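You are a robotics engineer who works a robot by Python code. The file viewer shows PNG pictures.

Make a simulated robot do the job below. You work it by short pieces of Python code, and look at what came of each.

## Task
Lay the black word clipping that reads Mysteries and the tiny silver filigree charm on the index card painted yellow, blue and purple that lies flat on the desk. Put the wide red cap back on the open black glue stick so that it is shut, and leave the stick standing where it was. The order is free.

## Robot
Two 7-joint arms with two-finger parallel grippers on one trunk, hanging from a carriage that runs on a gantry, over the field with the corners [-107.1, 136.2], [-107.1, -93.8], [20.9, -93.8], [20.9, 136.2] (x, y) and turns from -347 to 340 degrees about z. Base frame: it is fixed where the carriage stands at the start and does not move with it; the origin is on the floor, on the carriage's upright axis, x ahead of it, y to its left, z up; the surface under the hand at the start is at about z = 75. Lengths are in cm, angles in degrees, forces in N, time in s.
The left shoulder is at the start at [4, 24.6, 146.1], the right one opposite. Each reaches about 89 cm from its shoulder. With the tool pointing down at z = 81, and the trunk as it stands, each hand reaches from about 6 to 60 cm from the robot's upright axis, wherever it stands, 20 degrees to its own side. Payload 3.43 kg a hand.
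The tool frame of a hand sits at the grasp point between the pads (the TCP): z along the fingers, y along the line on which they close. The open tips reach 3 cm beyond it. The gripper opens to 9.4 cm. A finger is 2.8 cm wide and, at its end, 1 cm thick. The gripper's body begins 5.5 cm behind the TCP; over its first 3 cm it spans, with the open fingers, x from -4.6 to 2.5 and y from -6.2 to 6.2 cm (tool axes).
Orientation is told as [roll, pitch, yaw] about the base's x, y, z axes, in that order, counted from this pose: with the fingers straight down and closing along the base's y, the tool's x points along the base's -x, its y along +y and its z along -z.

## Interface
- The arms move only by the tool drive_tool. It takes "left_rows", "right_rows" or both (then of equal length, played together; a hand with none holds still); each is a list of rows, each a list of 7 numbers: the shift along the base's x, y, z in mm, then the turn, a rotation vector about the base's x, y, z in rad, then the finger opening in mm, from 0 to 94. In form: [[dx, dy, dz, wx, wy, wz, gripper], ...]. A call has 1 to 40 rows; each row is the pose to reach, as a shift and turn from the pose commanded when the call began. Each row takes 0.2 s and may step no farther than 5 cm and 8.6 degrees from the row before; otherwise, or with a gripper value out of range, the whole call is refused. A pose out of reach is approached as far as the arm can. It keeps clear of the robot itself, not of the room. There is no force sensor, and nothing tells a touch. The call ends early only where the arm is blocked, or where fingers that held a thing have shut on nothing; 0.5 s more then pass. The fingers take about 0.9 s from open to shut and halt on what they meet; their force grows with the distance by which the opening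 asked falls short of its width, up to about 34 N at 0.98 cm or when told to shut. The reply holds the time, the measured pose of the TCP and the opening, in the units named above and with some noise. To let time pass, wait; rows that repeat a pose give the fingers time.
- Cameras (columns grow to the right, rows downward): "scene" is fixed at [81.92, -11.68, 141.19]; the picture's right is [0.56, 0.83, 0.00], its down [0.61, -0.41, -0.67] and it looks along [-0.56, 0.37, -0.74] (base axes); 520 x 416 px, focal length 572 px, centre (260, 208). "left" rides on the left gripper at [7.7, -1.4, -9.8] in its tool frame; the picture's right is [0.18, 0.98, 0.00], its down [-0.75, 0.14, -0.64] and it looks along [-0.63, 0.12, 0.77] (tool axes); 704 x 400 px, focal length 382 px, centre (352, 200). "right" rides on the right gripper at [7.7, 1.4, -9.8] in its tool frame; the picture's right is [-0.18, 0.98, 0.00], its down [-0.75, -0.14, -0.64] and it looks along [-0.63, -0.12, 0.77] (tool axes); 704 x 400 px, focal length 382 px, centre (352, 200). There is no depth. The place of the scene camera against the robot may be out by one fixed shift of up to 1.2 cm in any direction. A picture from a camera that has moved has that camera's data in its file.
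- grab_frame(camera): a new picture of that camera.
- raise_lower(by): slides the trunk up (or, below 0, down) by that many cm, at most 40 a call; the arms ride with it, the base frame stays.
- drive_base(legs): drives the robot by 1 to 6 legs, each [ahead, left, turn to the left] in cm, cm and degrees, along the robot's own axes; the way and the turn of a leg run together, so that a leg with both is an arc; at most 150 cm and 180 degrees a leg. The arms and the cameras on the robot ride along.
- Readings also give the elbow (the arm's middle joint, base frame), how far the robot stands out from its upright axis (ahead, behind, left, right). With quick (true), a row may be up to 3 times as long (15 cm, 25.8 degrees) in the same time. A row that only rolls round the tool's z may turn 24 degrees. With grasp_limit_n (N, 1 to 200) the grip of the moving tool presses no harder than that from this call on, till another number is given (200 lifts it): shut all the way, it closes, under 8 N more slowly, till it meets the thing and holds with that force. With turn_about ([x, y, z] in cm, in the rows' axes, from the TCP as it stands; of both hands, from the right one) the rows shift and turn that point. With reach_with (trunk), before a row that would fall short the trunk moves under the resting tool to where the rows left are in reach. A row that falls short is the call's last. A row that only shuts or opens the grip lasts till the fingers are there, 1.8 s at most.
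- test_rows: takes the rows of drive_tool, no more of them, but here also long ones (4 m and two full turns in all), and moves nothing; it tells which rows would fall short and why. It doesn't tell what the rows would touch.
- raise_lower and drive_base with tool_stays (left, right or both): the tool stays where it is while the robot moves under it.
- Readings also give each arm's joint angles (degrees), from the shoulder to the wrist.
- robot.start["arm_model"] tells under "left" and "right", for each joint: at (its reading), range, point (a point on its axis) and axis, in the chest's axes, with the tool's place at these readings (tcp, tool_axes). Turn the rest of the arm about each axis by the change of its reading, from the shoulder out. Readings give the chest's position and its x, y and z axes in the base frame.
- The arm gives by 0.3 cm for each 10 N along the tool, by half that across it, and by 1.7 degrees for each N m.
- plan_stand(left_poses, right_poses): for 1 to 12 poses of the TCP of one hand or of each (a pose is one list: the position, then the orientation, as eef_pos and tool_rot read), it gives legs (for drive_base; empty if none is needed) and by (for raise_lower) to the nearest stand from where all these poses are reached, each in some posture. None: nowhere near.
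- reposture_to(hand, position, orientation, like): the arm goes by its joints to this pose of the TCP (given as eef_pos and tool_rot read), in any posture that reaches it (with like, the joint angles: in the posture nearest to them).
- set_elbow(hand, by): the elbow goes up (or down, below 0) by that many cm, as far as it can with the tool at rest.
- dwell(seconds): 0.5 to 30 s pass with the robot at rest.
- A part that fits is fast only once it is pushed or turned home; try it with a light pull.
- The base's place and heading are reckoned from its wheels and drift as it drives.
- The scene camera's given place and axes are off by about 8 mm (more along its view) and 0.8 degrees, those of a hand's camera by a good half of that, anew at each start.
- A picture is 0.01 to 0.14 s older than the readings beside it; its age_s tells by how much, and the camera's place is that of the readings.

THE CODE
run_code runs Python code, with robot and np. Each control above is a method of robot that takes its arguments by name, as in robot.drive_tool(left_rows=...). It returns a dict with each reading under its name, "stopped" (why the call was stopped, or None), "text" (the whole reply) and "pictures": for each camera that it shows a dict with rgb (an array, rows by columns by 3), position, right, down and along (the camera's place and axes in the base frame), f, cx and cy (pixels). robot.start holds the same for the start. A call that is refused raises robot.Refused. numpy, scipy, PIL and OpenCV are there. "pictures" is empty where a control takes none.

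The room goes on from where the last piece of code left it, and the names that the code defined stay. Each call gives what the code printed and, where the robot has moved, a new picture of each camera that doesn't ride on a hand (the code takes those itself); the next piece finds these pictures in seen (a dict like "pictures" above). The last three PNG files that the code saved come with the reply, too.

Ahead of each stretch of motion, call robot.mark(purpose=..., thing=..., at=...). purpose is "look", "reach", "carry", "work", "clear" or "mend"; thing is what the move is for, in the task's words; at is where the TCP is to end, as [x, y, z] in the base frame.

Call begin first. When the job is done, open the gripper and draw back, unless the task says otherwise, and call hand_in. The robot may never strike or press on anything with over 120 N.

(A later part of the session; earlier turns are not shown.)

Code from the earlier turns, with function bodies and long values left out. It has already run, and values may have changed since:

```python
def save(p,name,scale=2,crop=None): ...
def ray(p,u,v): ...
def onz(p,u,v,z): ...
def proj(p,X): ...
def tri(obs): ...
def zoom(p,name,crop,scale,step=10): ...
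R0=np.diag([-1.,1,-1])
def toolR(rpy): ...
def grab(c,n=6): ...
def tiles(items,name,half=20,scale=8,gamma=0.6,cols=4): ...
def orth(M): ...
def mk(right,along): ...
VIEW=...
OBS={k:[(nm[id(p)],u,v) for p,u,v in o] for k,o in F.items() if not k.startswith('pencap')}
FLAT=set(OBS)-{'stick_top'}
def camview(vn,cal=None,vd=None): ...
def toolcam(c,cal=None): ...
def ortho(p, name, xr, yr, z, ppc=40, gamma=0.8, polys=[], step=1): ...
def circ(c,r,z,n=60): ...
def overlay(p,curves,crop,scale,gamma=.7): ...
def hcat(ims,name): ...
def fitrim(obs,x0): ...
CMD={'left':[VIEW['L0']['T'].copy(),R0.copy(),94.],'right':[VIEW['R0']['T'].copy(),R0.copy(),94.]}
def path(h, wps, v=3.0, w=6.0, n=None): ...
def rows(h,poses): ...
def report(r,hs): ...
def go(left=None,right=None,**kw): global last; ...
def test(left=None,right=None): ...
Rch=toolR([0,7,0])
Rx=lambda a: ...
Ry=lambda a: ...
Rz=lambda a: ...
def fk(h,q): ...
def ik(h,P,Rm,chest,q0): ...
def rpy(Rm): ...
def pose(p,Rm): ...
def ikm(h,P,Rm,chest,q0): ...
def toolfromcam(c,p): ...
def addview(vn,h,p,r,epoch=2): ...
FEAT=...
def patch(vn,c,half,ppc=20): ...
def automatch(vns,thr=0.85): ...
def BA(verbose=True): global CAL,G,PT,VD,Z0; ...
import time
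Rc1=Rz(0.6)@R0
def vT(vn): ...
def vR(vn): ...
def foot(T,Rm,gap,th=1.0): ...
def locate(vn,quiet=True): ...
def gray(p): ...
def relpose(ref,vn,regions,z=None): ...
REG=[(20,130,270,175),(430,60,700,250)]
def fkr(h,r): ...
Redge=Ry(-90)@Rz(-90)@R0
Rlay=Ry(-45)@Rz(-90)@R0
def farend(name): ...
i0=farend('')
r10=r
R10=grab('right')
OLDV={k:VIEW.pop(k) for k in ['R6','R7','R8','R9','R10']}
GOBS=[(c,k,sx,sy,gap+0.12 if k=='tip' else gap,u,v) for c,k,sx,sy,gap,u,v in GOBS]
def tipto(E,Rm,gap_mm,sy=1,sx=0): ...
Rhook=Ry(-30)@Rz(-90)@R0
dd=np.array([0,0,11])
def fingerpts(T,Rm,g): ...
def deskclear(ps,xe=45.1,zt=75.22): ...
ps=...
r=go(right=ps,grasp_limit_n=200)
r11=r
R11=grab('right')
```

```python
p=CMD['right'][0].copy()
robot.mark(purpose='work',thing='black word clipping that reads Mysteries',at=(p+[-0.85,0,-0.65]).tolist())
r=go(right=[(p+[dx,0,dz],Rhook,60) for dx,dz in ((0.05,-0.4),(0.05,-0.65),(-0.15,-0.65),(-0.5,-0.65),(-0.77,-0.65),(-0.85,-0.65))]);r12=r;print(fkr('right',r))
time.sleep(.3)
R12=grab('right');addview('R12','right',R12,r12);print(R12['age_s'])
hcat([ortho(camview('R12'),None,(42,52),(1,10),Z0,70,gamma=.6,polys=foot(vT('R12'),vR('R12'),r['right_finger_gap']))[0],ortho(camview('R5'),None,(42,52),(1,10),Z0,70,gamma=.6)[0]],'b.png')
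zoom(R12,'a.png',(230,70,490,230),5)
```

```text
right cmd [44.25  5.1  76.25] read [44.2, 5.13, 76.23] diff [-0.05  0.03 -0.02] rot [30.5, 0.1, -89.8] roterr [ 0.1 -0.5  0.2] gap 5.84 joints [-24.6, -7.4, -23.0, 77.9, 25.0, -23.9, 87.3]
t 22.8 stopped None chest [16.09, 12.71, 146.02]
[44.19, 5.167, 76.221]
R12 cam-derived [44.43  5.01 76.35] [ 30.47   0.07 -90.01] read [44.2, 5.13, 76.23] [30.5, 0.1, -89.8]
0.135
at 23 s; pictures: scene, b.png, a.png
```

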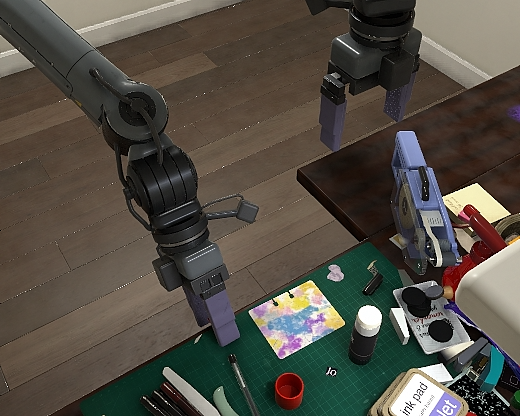

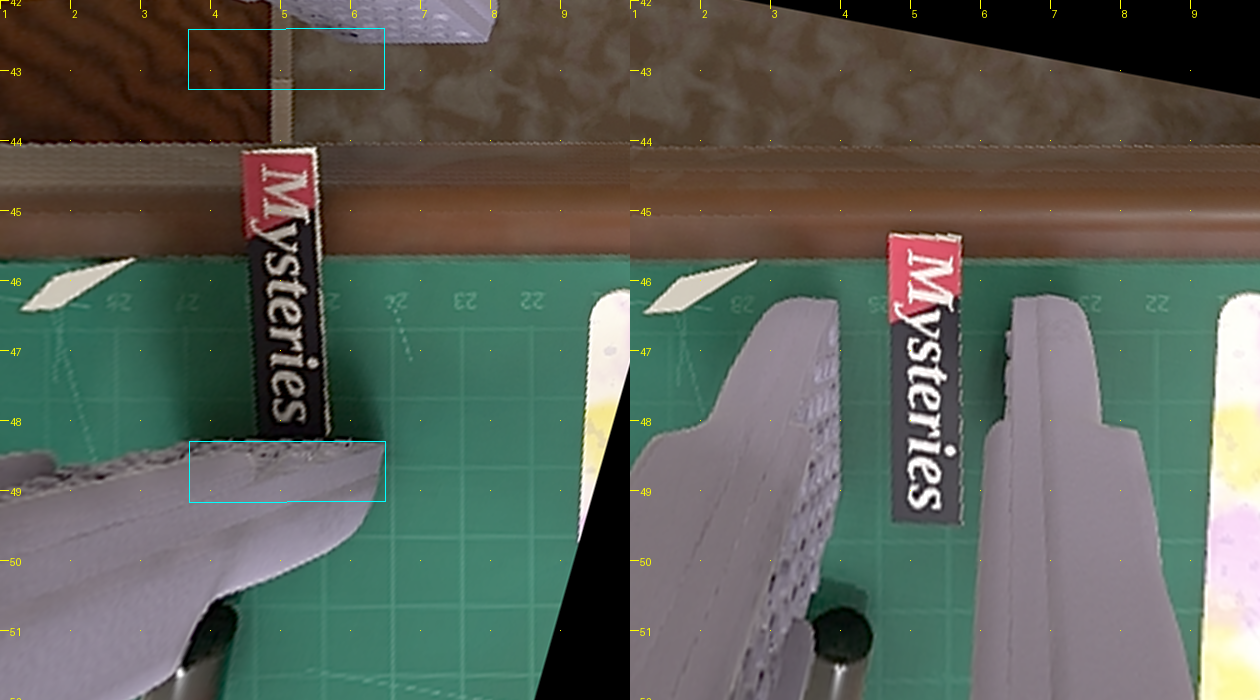

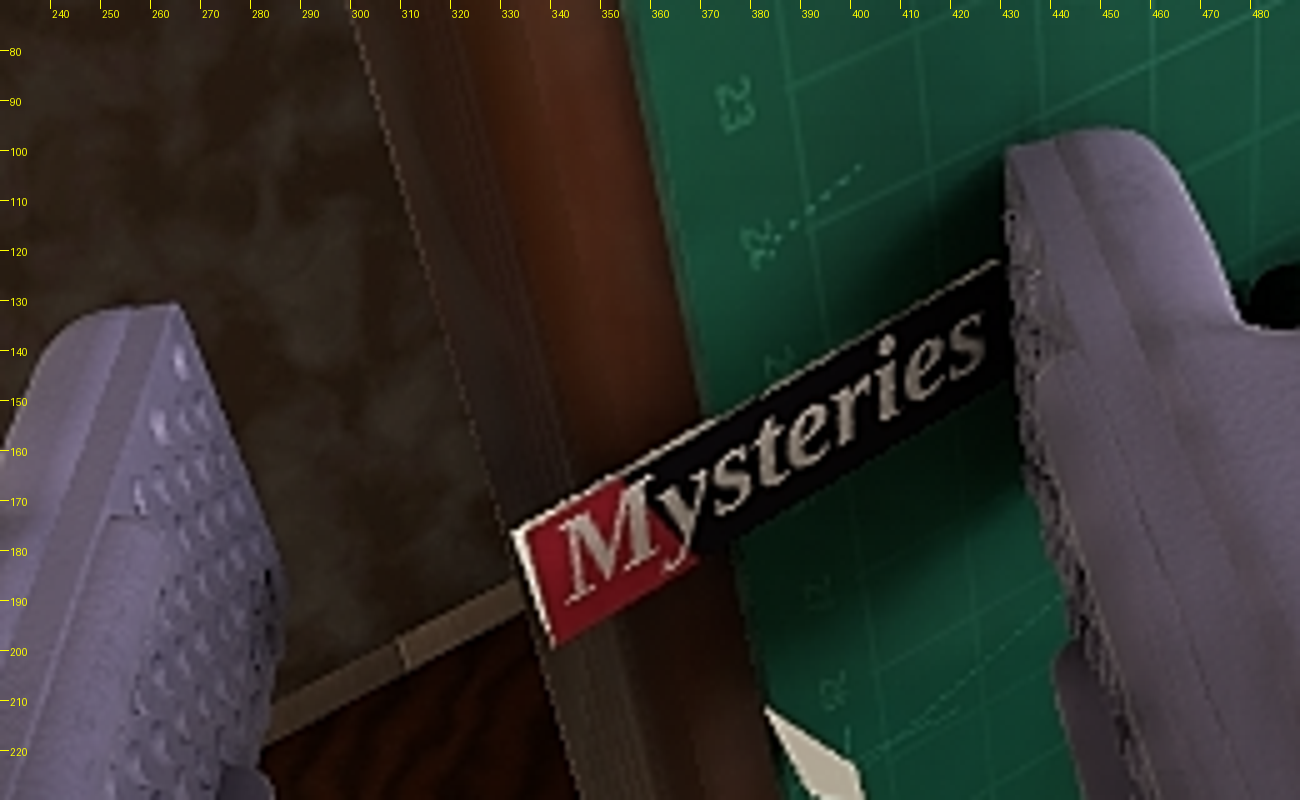

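```python
Rm55=Ry(-55)@Rz(-90)@R0
p=CMD['right'][0].copy()
ps=path('right',[(p+[0.1,0,0.8],Rhook,60),([41.8,5.0,76.9],Rm55,56)],n=8)
pl=path('left',[([50.0,27.7,94.5],Rch,24)],n=8)
print(deskclear(ps));test(right=ps,left=pl)
for T,Rm,g in ps: print(T+Rm@[0,g/20,3],T+Rm@[0,-g/20,3])
robot.mark(purpose='reach',thing='black word clipping that reads Mysteries',at=[41.85,5.0,75.3])
r=go(right=ps,left=pl);r13=r
if not r['stopped']:
    L13=grab('left');addview('L13','left',L13,r13)
    r=robot.raise_lower(by=-11,tool_stays='right');print(r['text']);r14=r
    time.sleep(.3)
    L14,R14=grab('left'),grab('right');addview('L14','left',L14,r);addview('R14','right',R14,r)
    save(L14,'a.png',2);save(R14,'b.png',2)
```

```text
[0.6  0.92 1.22 1.33 1.44 1.8  2.2  2.25]
every row is in reach
[48.43  5.1  75.82] [43.24  5.1  72.82]
[48.46  5.1  76.14] [43.46  5.1  72.91]
[48.37  5.09 76.44] [43.69  5.09 72.88]
[48.11  5.08 76.73] [43.77  5.08 72.86]
[47.63  5.06 77.  ] [43.66  5.06 72.86]
[46.9   5.03 77.25] [43.3   5.03 72.87]
[46.15  5.01 77.42] [42.84  5.01 72.88]
[45.86  5.   77.47] [42.65  5.   72.89]
left cmd [50.  27.7 94.5] read [49.89, 27.66, 94.35] diff [-0.11 -0.04 -0.15] rot [-0.2, 6.7, 0.1] roterr [-0.2  -0.3   0.12] gap 2.37 joints [-9.6, 2.0, -16.9, 106.5, 5.5, -103.3, 11.6]
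right cmd [41.8  5.  76.9] read [41.85, 4.97, 76.83] diff [ 0.05 -0.03 -0.07] rot [55.1, 0.0, -90.0] roterr [ 0.  -0.1 -0. ] gap 5.54 joints [-27.9, -6.3, -25.1, 67.4, 26.6, 13.3, 93.6]
t 24.9 stopped None chest [16.09, 12.7, 146.02]
L13 cam-derived [49.98 27.54 94.52] [-0.1   6.82  0.13] read [49.89, 27.66, 94.35] [-0.2, 6.7, 0.1]
clock: 27.2
left_eef_pos: [50.0, 27.75, 83.42]
left_tool_rot: [-0.2, 6.7, 0.1]
left_finger_gap: 2.37
left_joint angles: [-9.6, 2.1, -17.1, 106.6, 5.9, -103.3, 11.4]
left_elbow: [17.32, 37.59, 101.02]
right_eef_pos: [41.83, 4.98, 76.88]
right_tool_rot: [55.0, -0.1, -90.0]
right_finger_gap: 5.54
right_joint angles: [-39.5, -1.2, -31.0, 96.5, 31.0, -1.1, 85.4]
right_elbow: [0.97, -9.33, 107.33]
trunk travel left (down, up): [-58.4, 19.7]
robot x, y, heading: [16.18, 12.8, 0.2]
stands out: [41.1, 23.7, 31.1, 31.2]
chest position: [16.07, 12.62, 135.12]
chest axes: [[1.0, 0.0016, 0.0], [-0.0016, 1.0, 0.0], [0.0, 0.0, 1.0]]
L14 cam-derived [49.94 27.68 83.59] [-0.11  6.74  0.14] read [50.0, 27.75, 83.42] [-0.2, 6.7, 0.1]
R14 cam-derived [41.92  5.08 76.74] [ 55.02   0.02 -90.05] read [41.83, 4.98, 76.88] [55.0, -0.1, -90.0]
at 27 s; pictures: scene, a.png, b.png
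```

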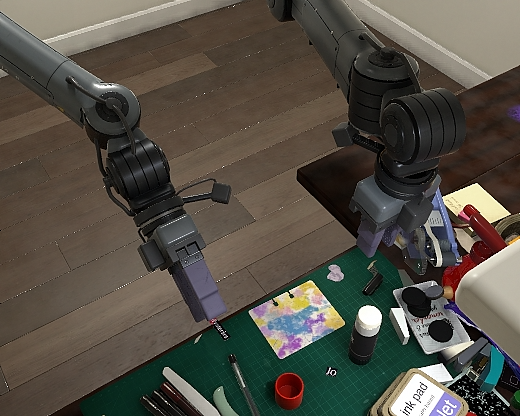

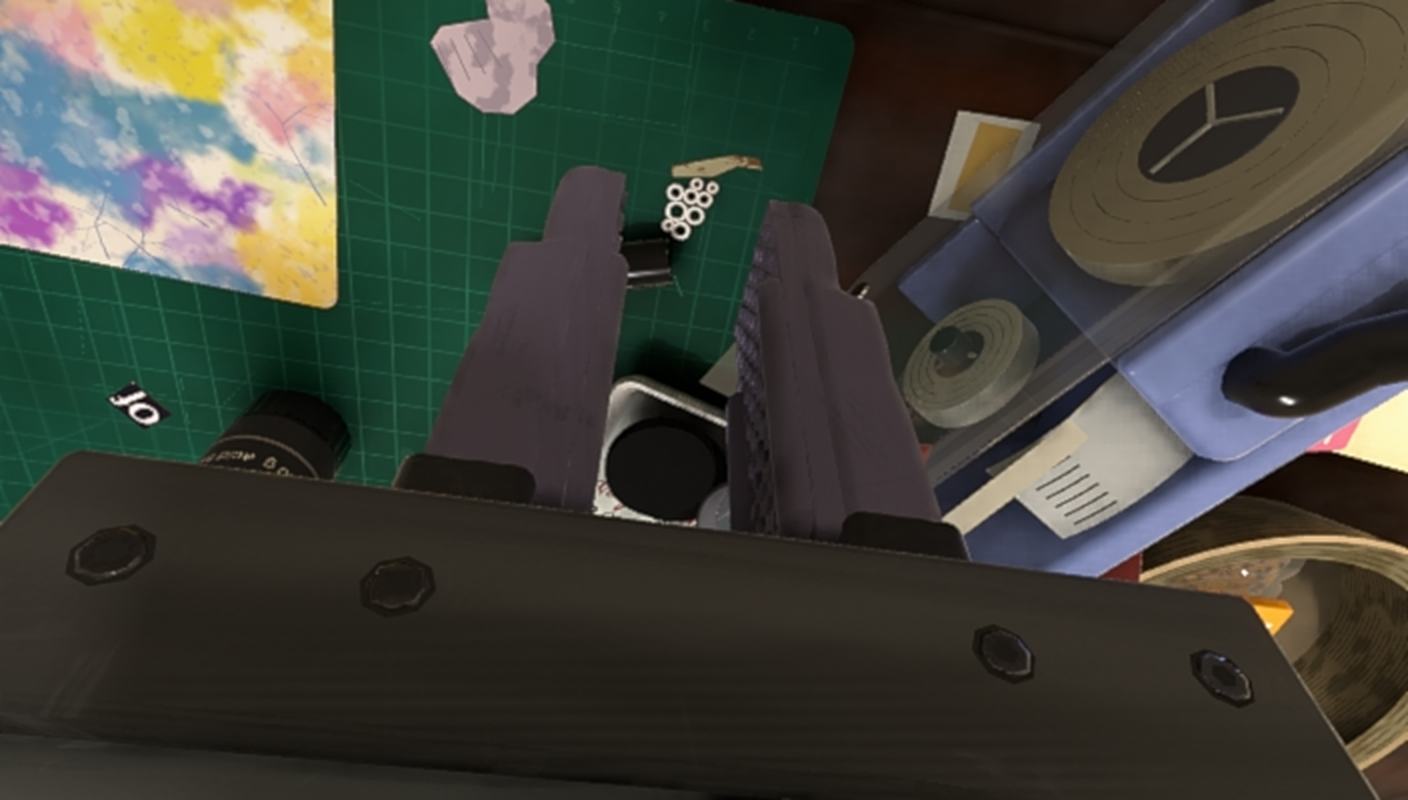

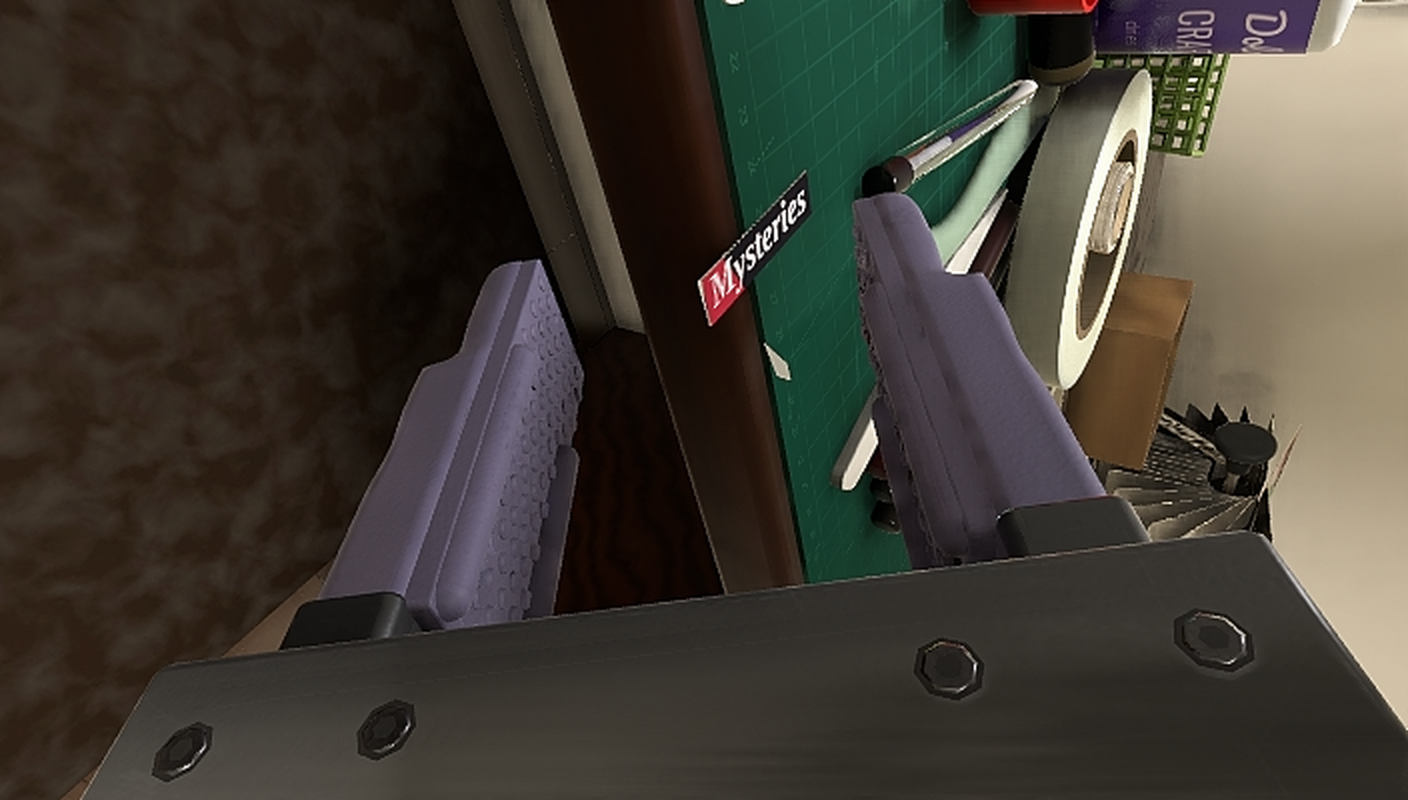

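```python
CH=np.array([16.07,12.62,135.12])
CMD['left'][0]=CMD['left'][0]+[0,0,-10.95]
Rv=camview('R14');print([onz(Rv,u/2,v/2,75.25) for u,v in ((698,280),(711,325),(806,171),(813,212))])
ps=path('right',[([41.6,4.97,75.32],Redge,18)],w=7)
print(deskclear(ps));test(right=ps)
robot.mark(purpose='reach',thing='black word clipping that reads Mysteries',at=[41.85,4.97,75.3])
r=go(right=ps);r15=r;print(fkr('right',r))
time.sleep(.3)
R15=grab('right');addview('R15','right',R15,r);print(R15['age_s'])
Rv=camview('R15')
save(R15,'a.png',2)
overlay(Rv,[np.array([[45.7,y,75.22] for y in (0,9)]),np.array([[45.1,y,72.1] for y in (0,9)]),np.array([[44.07,4.45,75.25],[44.02,5.48,75.25],[48.13,5.7,75.25],[48.18,4.68,75.25],[44.07,4.45,75.25]])],(240,30,440,210),6).save('b.png')
```

```text
[array([44.  ,  5.56, 75.25]), array([44.06,  4.51, 75.25]), array([48.08,  5.71, 75.25]), array([48.17,  4.72, 75.25])]
[2.22 1.92 1.47 1.1  0.81 0.61 0.52 0.5 ]
every row is in reach
right cmd [41.6   4.97 75.32] read [41.58, 4.89, 75.19] diff [-0.02 -0.08 -0.13] rot [90.3, -0.1, -89.9] roterr [-0.1 -0.3  0.1] gap 1.94 joints [-28.7, -7.6, -25.1, 61.5, 32.4, 54.4, 98.2]
t 29.0 stopped None chest [16.07, 12.62, 135.12]
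[41.555, 4.891, 75.128]
R15 cam-derived [41.64  5.03 75.16] [ 90.26  -0.01 -89.85] read [41.58, 4.89, 75.19] [90.3, -0.1, -89.9]
0.138
at 29 s; pictures: scene, a.png, b.png
```

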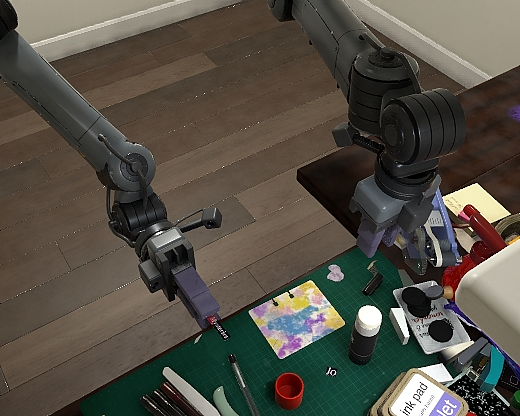

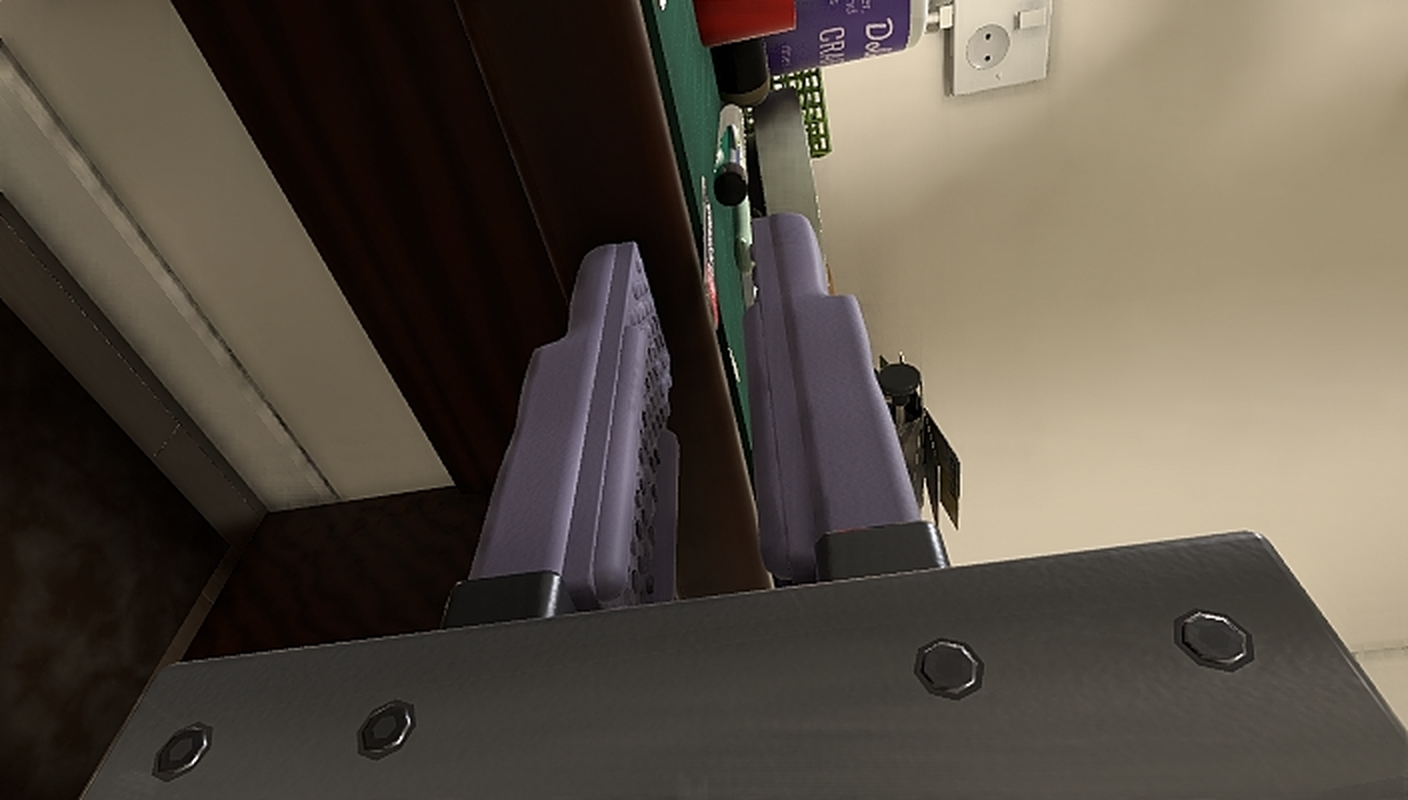

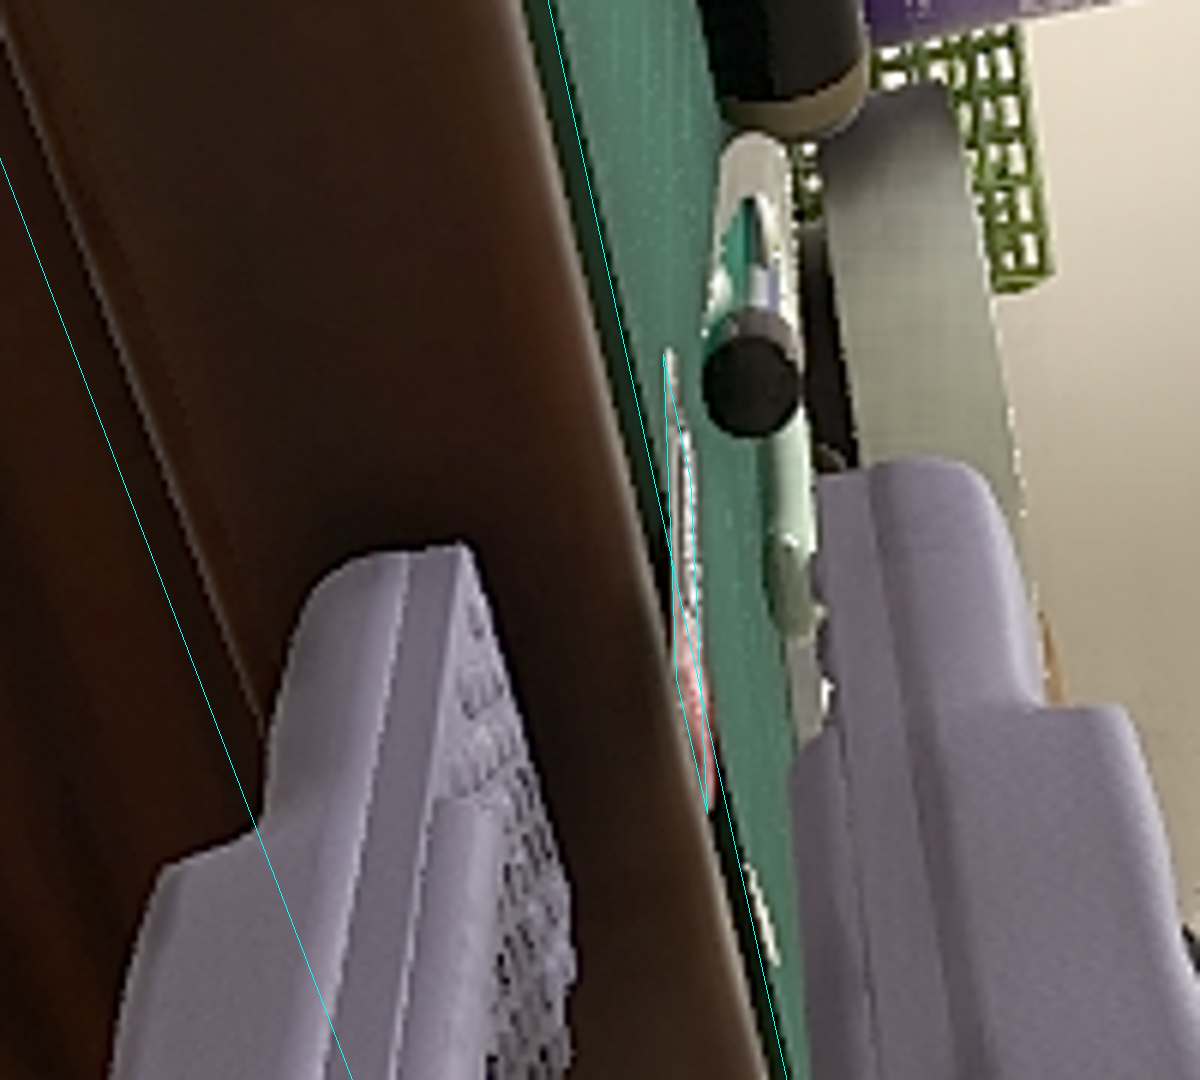

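```python
p=CMD['right'][0]+[0.2,0.08,0.1]
r=go(right=[(p,Redge,18),(p,Redge,0)],grasp_limit_n=15);print(fkr('right',r))
Ra=grab('right')
robot.mark(purpose='carry',thing='black word clipping that reads Mysteries',at=[47.9,12.2,79.9])
r=go(right=path('right',[(p+[0,0,1.6],Redge,0)],n=3));r16=r
time.sleep(.3)
R16=grab('right');addview('R16','right',R16,r)
hcat([overlay(Ra,[],(280,40,420,200),5),overlay(R16,[],(280,40,420,200),5)],'a.png')
zoom(grab('scene'),'b.png',(170,270,290,370),7)
```

```text
right cmd [41.8   5.05 75.42] read [41.76, 5.13, 75.08] diff [-0.04  0.08 -0.34] rot [90.2, 0.0, -89.9] roterr [ 0.  -0.2  0.1] gap 0.06 joints [-28.6, -7.6, -25.2, 61.7, 32.4, 54.0, 98.0]
t 30.3 stopped None chest [16.07, 12.62, 135.12]
[41.752, 4.949, 75.176]
right cmd [41.8   5.05 77.02] read [41.69, 5.02, 76.99] diff [-0.11 -0.03 -0.03] rot [90.2, -0.1, -89.9] roterr [-0.1 -0.2  0.1] gap 0.06 joints [-31.2, -5.9, -27.1, 67.8, 32.6, 51.0, 96.8]
t 31.4 stopped None chest [16.07, 12.63, 135.11]
R16 cam-derived [41.79  4.9  76.92] [ 90.13   0.06 -89.88] read [41.69, 5.02, 76.99] [90.2, -0.1, -89.9]
at 31 s; pictures: scene, a.png, b.png
```

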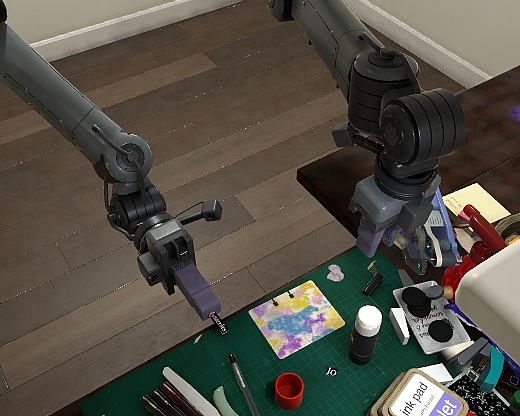

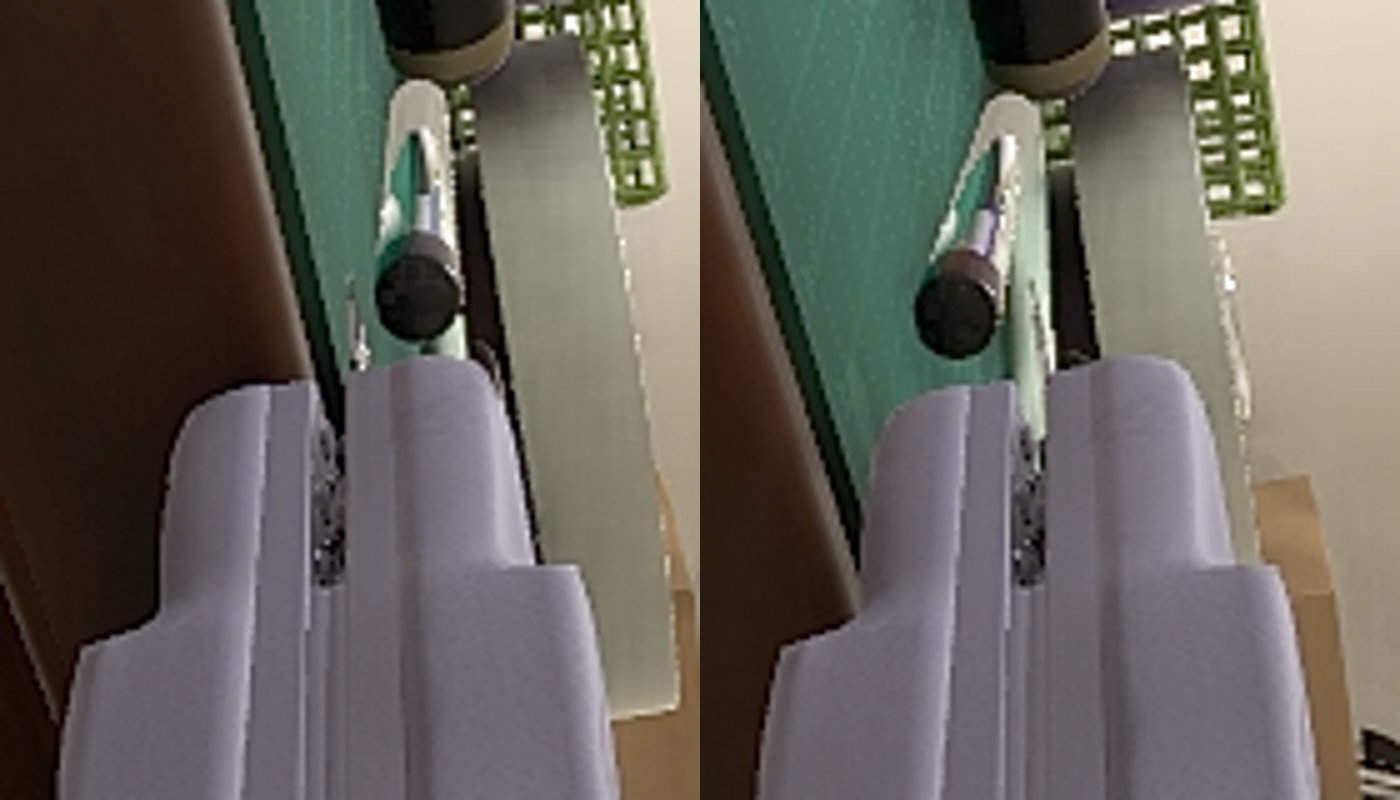

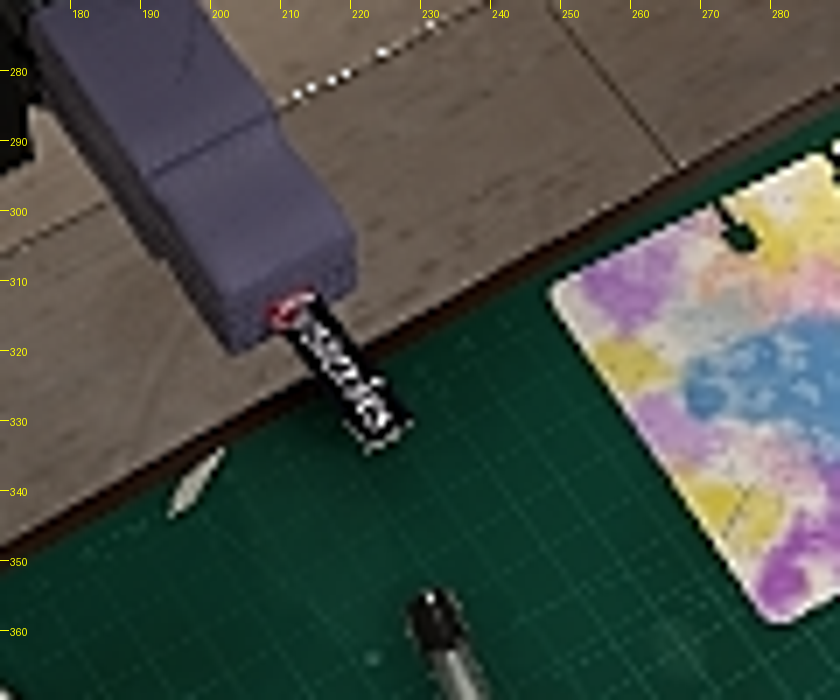

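```python
Tl=np.array([52.7,12.1,75.45])-6.35*Rlay[:,2]
ps=path('right',[([44.5,8.5,79.6],Ry(-68)@Rz(-90)@R0,0),(Tl+[-0.2,0,0.6],Rlay,0),(Tl,Rlay,0)],v=2.0,w=7)
print(deskclear(ps),[round((T+6.35*Rm[:,2])[2],2) for T,Rm,g in ps]);test(right=ps)
robot.mark(purpose='carry',thing='black word clipping that reads Mysteries',at=Tl.tolist())
r=go(right=ps);r17=r
time.sleep(.3)
R17=grab('right');addview('R17','right',R17,r)
save(R17,'a.png',2)
```

```text
[0.93 1.29 1.81 2.18 2.36 2.48 2.56 2.54 2.32 1.89] [np.float64(77.07), np.float64(77.21), np.float64(77.36), np.float64(77.35), np.float64(77.15), np.float64(76.9), np.float64(76.62), np.float64(76.25), np.float64(75.88), np.float64(75.45)]
every row is in reach
right cmd [48.21 12.1  79.94] read [48.46, 12.32, 79.92] diff [ 0.25  0.22 -0.02] rot [45.1, 0.2, -90.2] roterr [ 0.2 -0.1 -0.2] gap 0.06 joints [-26.8, -8.0, -39.9, 95.5, 43.9, -21.9, 77.9]
t 34.1 stopped None chest [16.07, 12.62, 135.1]
R17 cam-derived [48.39 12.28 79.82] [ 45.1    0.2  -90.21] read [48.46, 12.32, 79.92] [45.1, 0.2, -90.2]
at 34 s; pictures: scene, a.png
```

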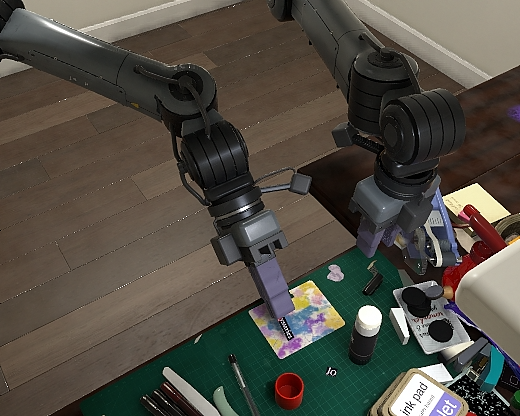

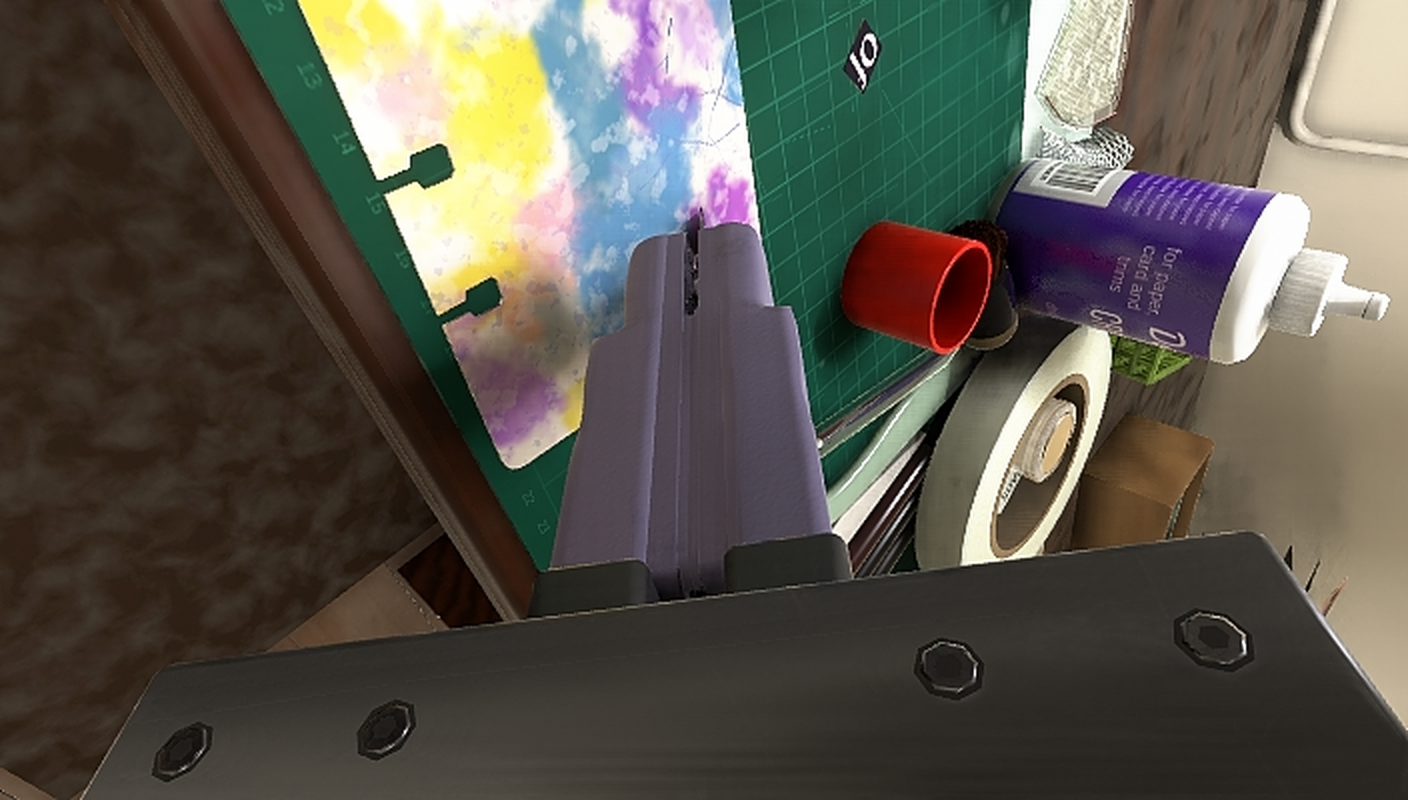

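```python
p=CMD['right'][0].copy()
robot.mark(purpose='clear',thing='black word clipping that reads Mysteries',at=(p+[-2,0,-0.7]).tolist())
r=go(right=[(p,Rlay,16),(p+[-0.4,0,-0.35],Rlay,16),(p+[-1.0,0,-0.65],Rlay,16),(p+[-1.6,0,-0.7],Rlay,16),(p+[-2,0,-0.7],Rlay,16)]);r18=r
time.sleep(.3)
R18=grab('right');addview('R18','right',R18,r)
save(R18,'a.png',2);zoom(grab('scene'),'b.png',(230,260,360,380),7)
```

```text
right cmd [46.21 12.1  79.24] read [46.13, 12.26, 79.17] diff [-0.08  0.16 -0.07] rot [45.2, 0.2, -90.1] roterr [ 0.2 -0.2 -0.1] gap 1.58 joints [-29.2, -7.1, -40.5, 95.6, 43.8, -19.6, 78.9]
t 35.9 stopped None chest [16.06, 12.63, 135.1]
R18 cam-derived [46.32 12.24 79.19] [ 45.15   0.25 -90.15] read [46.13, 12.26, 79.17] [45.2, 0.2, -90.1]
at 36 s; pictures: scene, a.png, b.png
```

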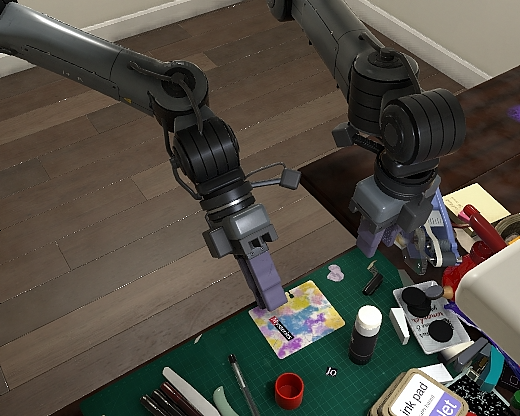

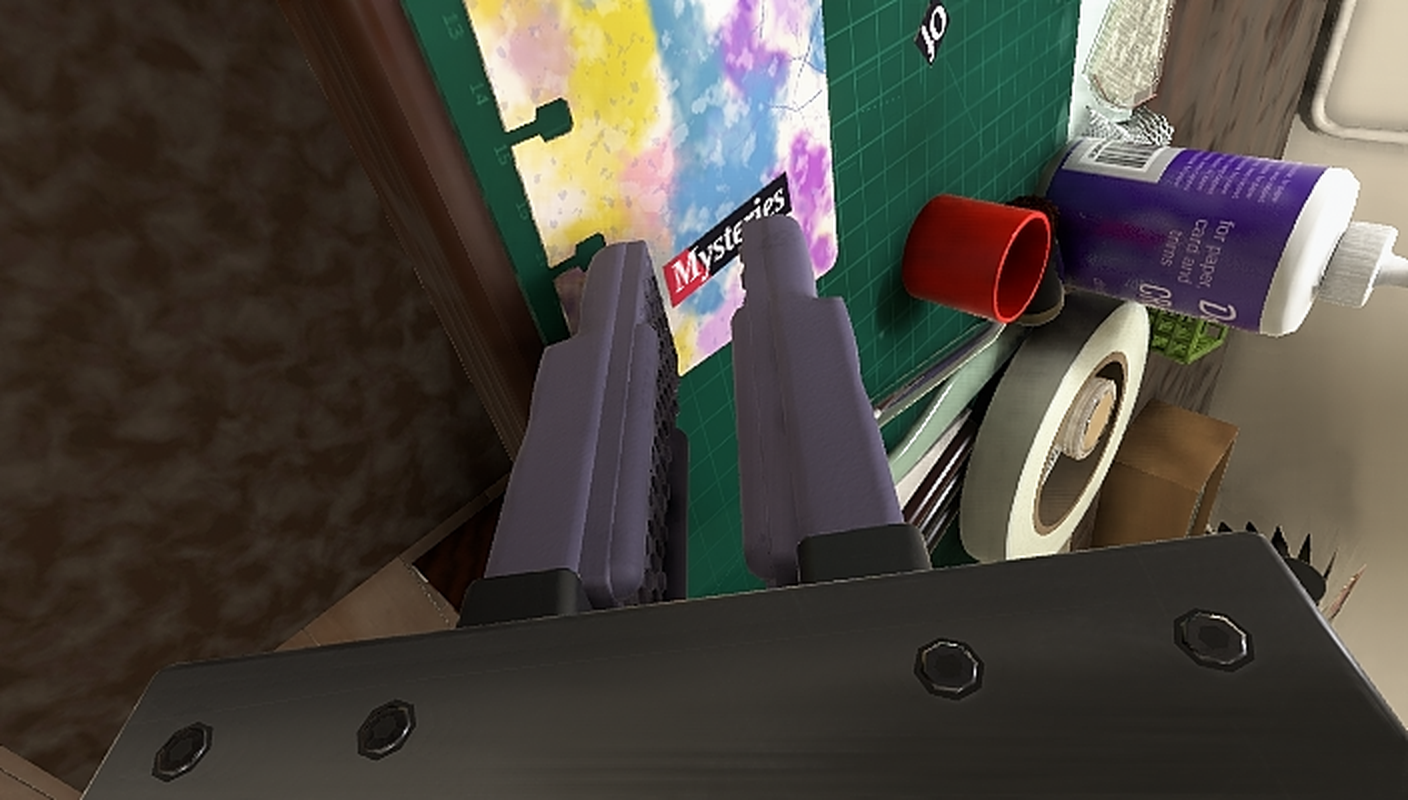

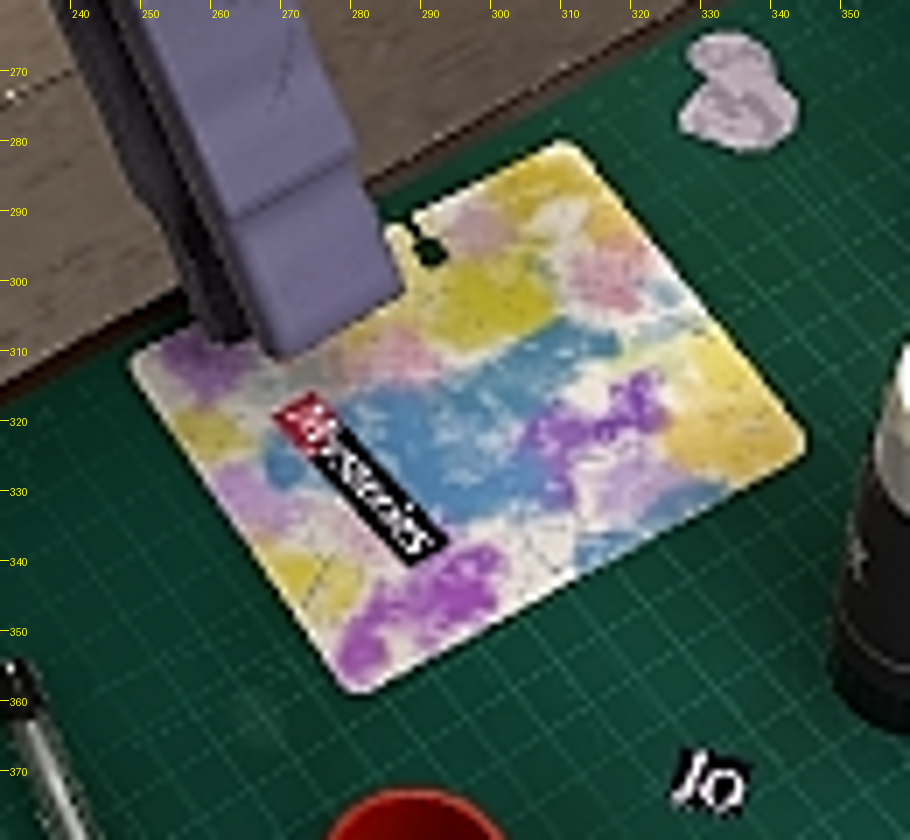

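```python
for k in ['_f11','_f12','_f6','_f9']: OBS[k+'old']=OBS.pop(k);FLAT.add(k+'old');PT[k+'old']=PT.pop(k)
FEAT[11]=(49.5,17.5);FEAT[12]=(48.3,22.6);FEAT[6]=(49.4,28.9);FEAT[9]=(53.5,16.5)
for k in ['R11','R12','R14','R15','R16','R17','R18']: OLDV[k]=VIEW.pop(k)
import io,contextlib
with contextlib.redirect_stdout(io.StringIO()): automatch(['L0','L1','L3','R3','R4','S0'])
automatch(['L13','L14'])
GOBS+=[('left','tip',1,-1,2.49,313,87),('left','tip',1,1,2.49,385.5,100)]
BA(False)
VIEW.update({k:OLDV[k] for k in ['R15','R17','R18']})
a,b=camview('R0'),camview('R17')
print('bottle tip',tri([(a,475,237),(b,692,153)]),'neck',tri([(a,469,221),(b,652,146)]))
print('shoulder',tri([(a,467,213),(b,626,139)]))
print('brush',tri([(a,468,142),(b,491,120)]))
Tg=np.array([50.0,27.8,78.37])
hcat([ortho(camview('L14'),None,(47,54),(24,31.5),Z0,110,gamma=.7,polys=foot(Tg,Rch,2.2))[0],ortho(camview('S0'),None,(47,54),(24,31.5),Z0,110,gamma=.7)[0]],'a.png')
zoom(L14,'b.png',(295,65,395,155),10)
```

```text
_f0 [47.28 13.2 ] []
_f1 [47.38 15.75] []
_f2 [46.48  9.82] []
_f3 [46.99 19.28] []
_f4 [53.46 10.59] [('L13', [0.03, -0.05])]
_f5 [54.47 18.89] [('L13', [0.06, -0.04]), ('L14', [0.05, 0.09])]
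_f6 [49.4 28.9] [('L13', [0.03, -0.05]), ('L14', [0.03, 0.08])]
_f7 [52.37 15.3 ] [('L13', [0.04, -0.05]), ('L14', [0.04, 0.1])]
_f8 [50.88 17.29] [('L13', [0.04, -0.04]), ('L14', [0.05, 0.1])]
_f9 [53.5 16.5] [('L13', [0.05, -0.05]), ('L14', [0.05, 0.09])]
_f10 [59.07 13.4 ] [('L13', [0.05, -0.04]), ('L14', [0.03, 0.11])]
_f11 [49.5 17.5] [('L14', [0.06, 0.11])]
_f12 [48.3 22.6] [('L14', [0.04, 0.13])]
_f13 [45.98  1.95] []
_f14 [47.7  23.06] [('L14', [0.07, 0.12])]
_f15 [50.1  28.05] [('L13', [0.01, -0.01]), ('L14', [0.02, 0.11])]
_f16 [49.38 13.5 ] [('L14', [0.29, 0.32])]
{'left': array([-0.78,  0.48,  0.31,  0.06, -0.03, -0.11]), 'right': array([-0.09,  0.  ,  0.49, -0.04, -0.3 ,  0.72]), 'scene': array([-0.29, -0.54, -0.85,  0.35, -0.05, -0.15])} {'L0': array([-0.  , -0.01, -0.02, -0.  ,  0.01,  0.01]), 'R0': array([ 0.01,  0.01, -0.01, -0.01, -0.01, -0.  ]), 'L1': array([-0.01, -0.  , -0.01, -0.01,  0.01,  0.01]), 'R1': array([ 0.01, -0.01, -0.01, -0.02, -0.01, -0.01]), 'R2': array([-0.  ,  0.02, -0.  , -0.  , -0.  , -0.02]), 'L3': array([ 0.03,  0.07,  0.  ,  0.04, -0.03,  0.05]), 'R3': array([ 0.05, -0.06,  0.03, -0.03, -0.02, -0.02]), 'R4': array([ 0.01, -0.03, -0.05, -0.01,  0.  ,  0.  ]), 'R5': array([-0.05,  0.04,  0.  ,  0.02, -0.  ,  0.05]), 'L13': array([ 0.  ,  0.04,  0.01,  0.03, -0.  , -0.02]), 'L14': array([-0.05, -0.05,  0.07, -0.05,  0.04, -0.06])} [ 1.37  2.99  2.42 -6.4   2.15  3.91 75.17  0.07 -0.06  0.08 -0.01 -0.02
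  0.03] cost 74.16082459332154
sd {'left': array([0.03, 0.02, 0.06, 0.12, 0.08, 0.06]), 'right': array([0.03, 0.03, 0.06, 0.13, 0.1 , 0.07]), 'scene': array([0.39, 0.33, 0.33, 0.29, 0.28, 0.2 ])} [0.02 0.05 0.06 0.07 0.03 0.05 0.08 0.06 0.09 0.11 0.05 0.07 0.08]
bottle tip (array([67.44,  4.32, 86.3 ]), [array([0.9, 0.7]), array([-2.2,  1.1])]) neck (array([67.18,  4.28, 84.37]), [array([1.7, 1.5]), array([-4. ,  2.3])])
shoulder (array([67.29,  4.35, 83.01]), [array([1.3, 1.2]), array([-3. ,  1.8])])
brush (array([63.26,  6.12, 76.12]), [array([1.7, 1.9]), array([-3.7,  2.8])])
at 36 s; pictures: a.png, b.png
```

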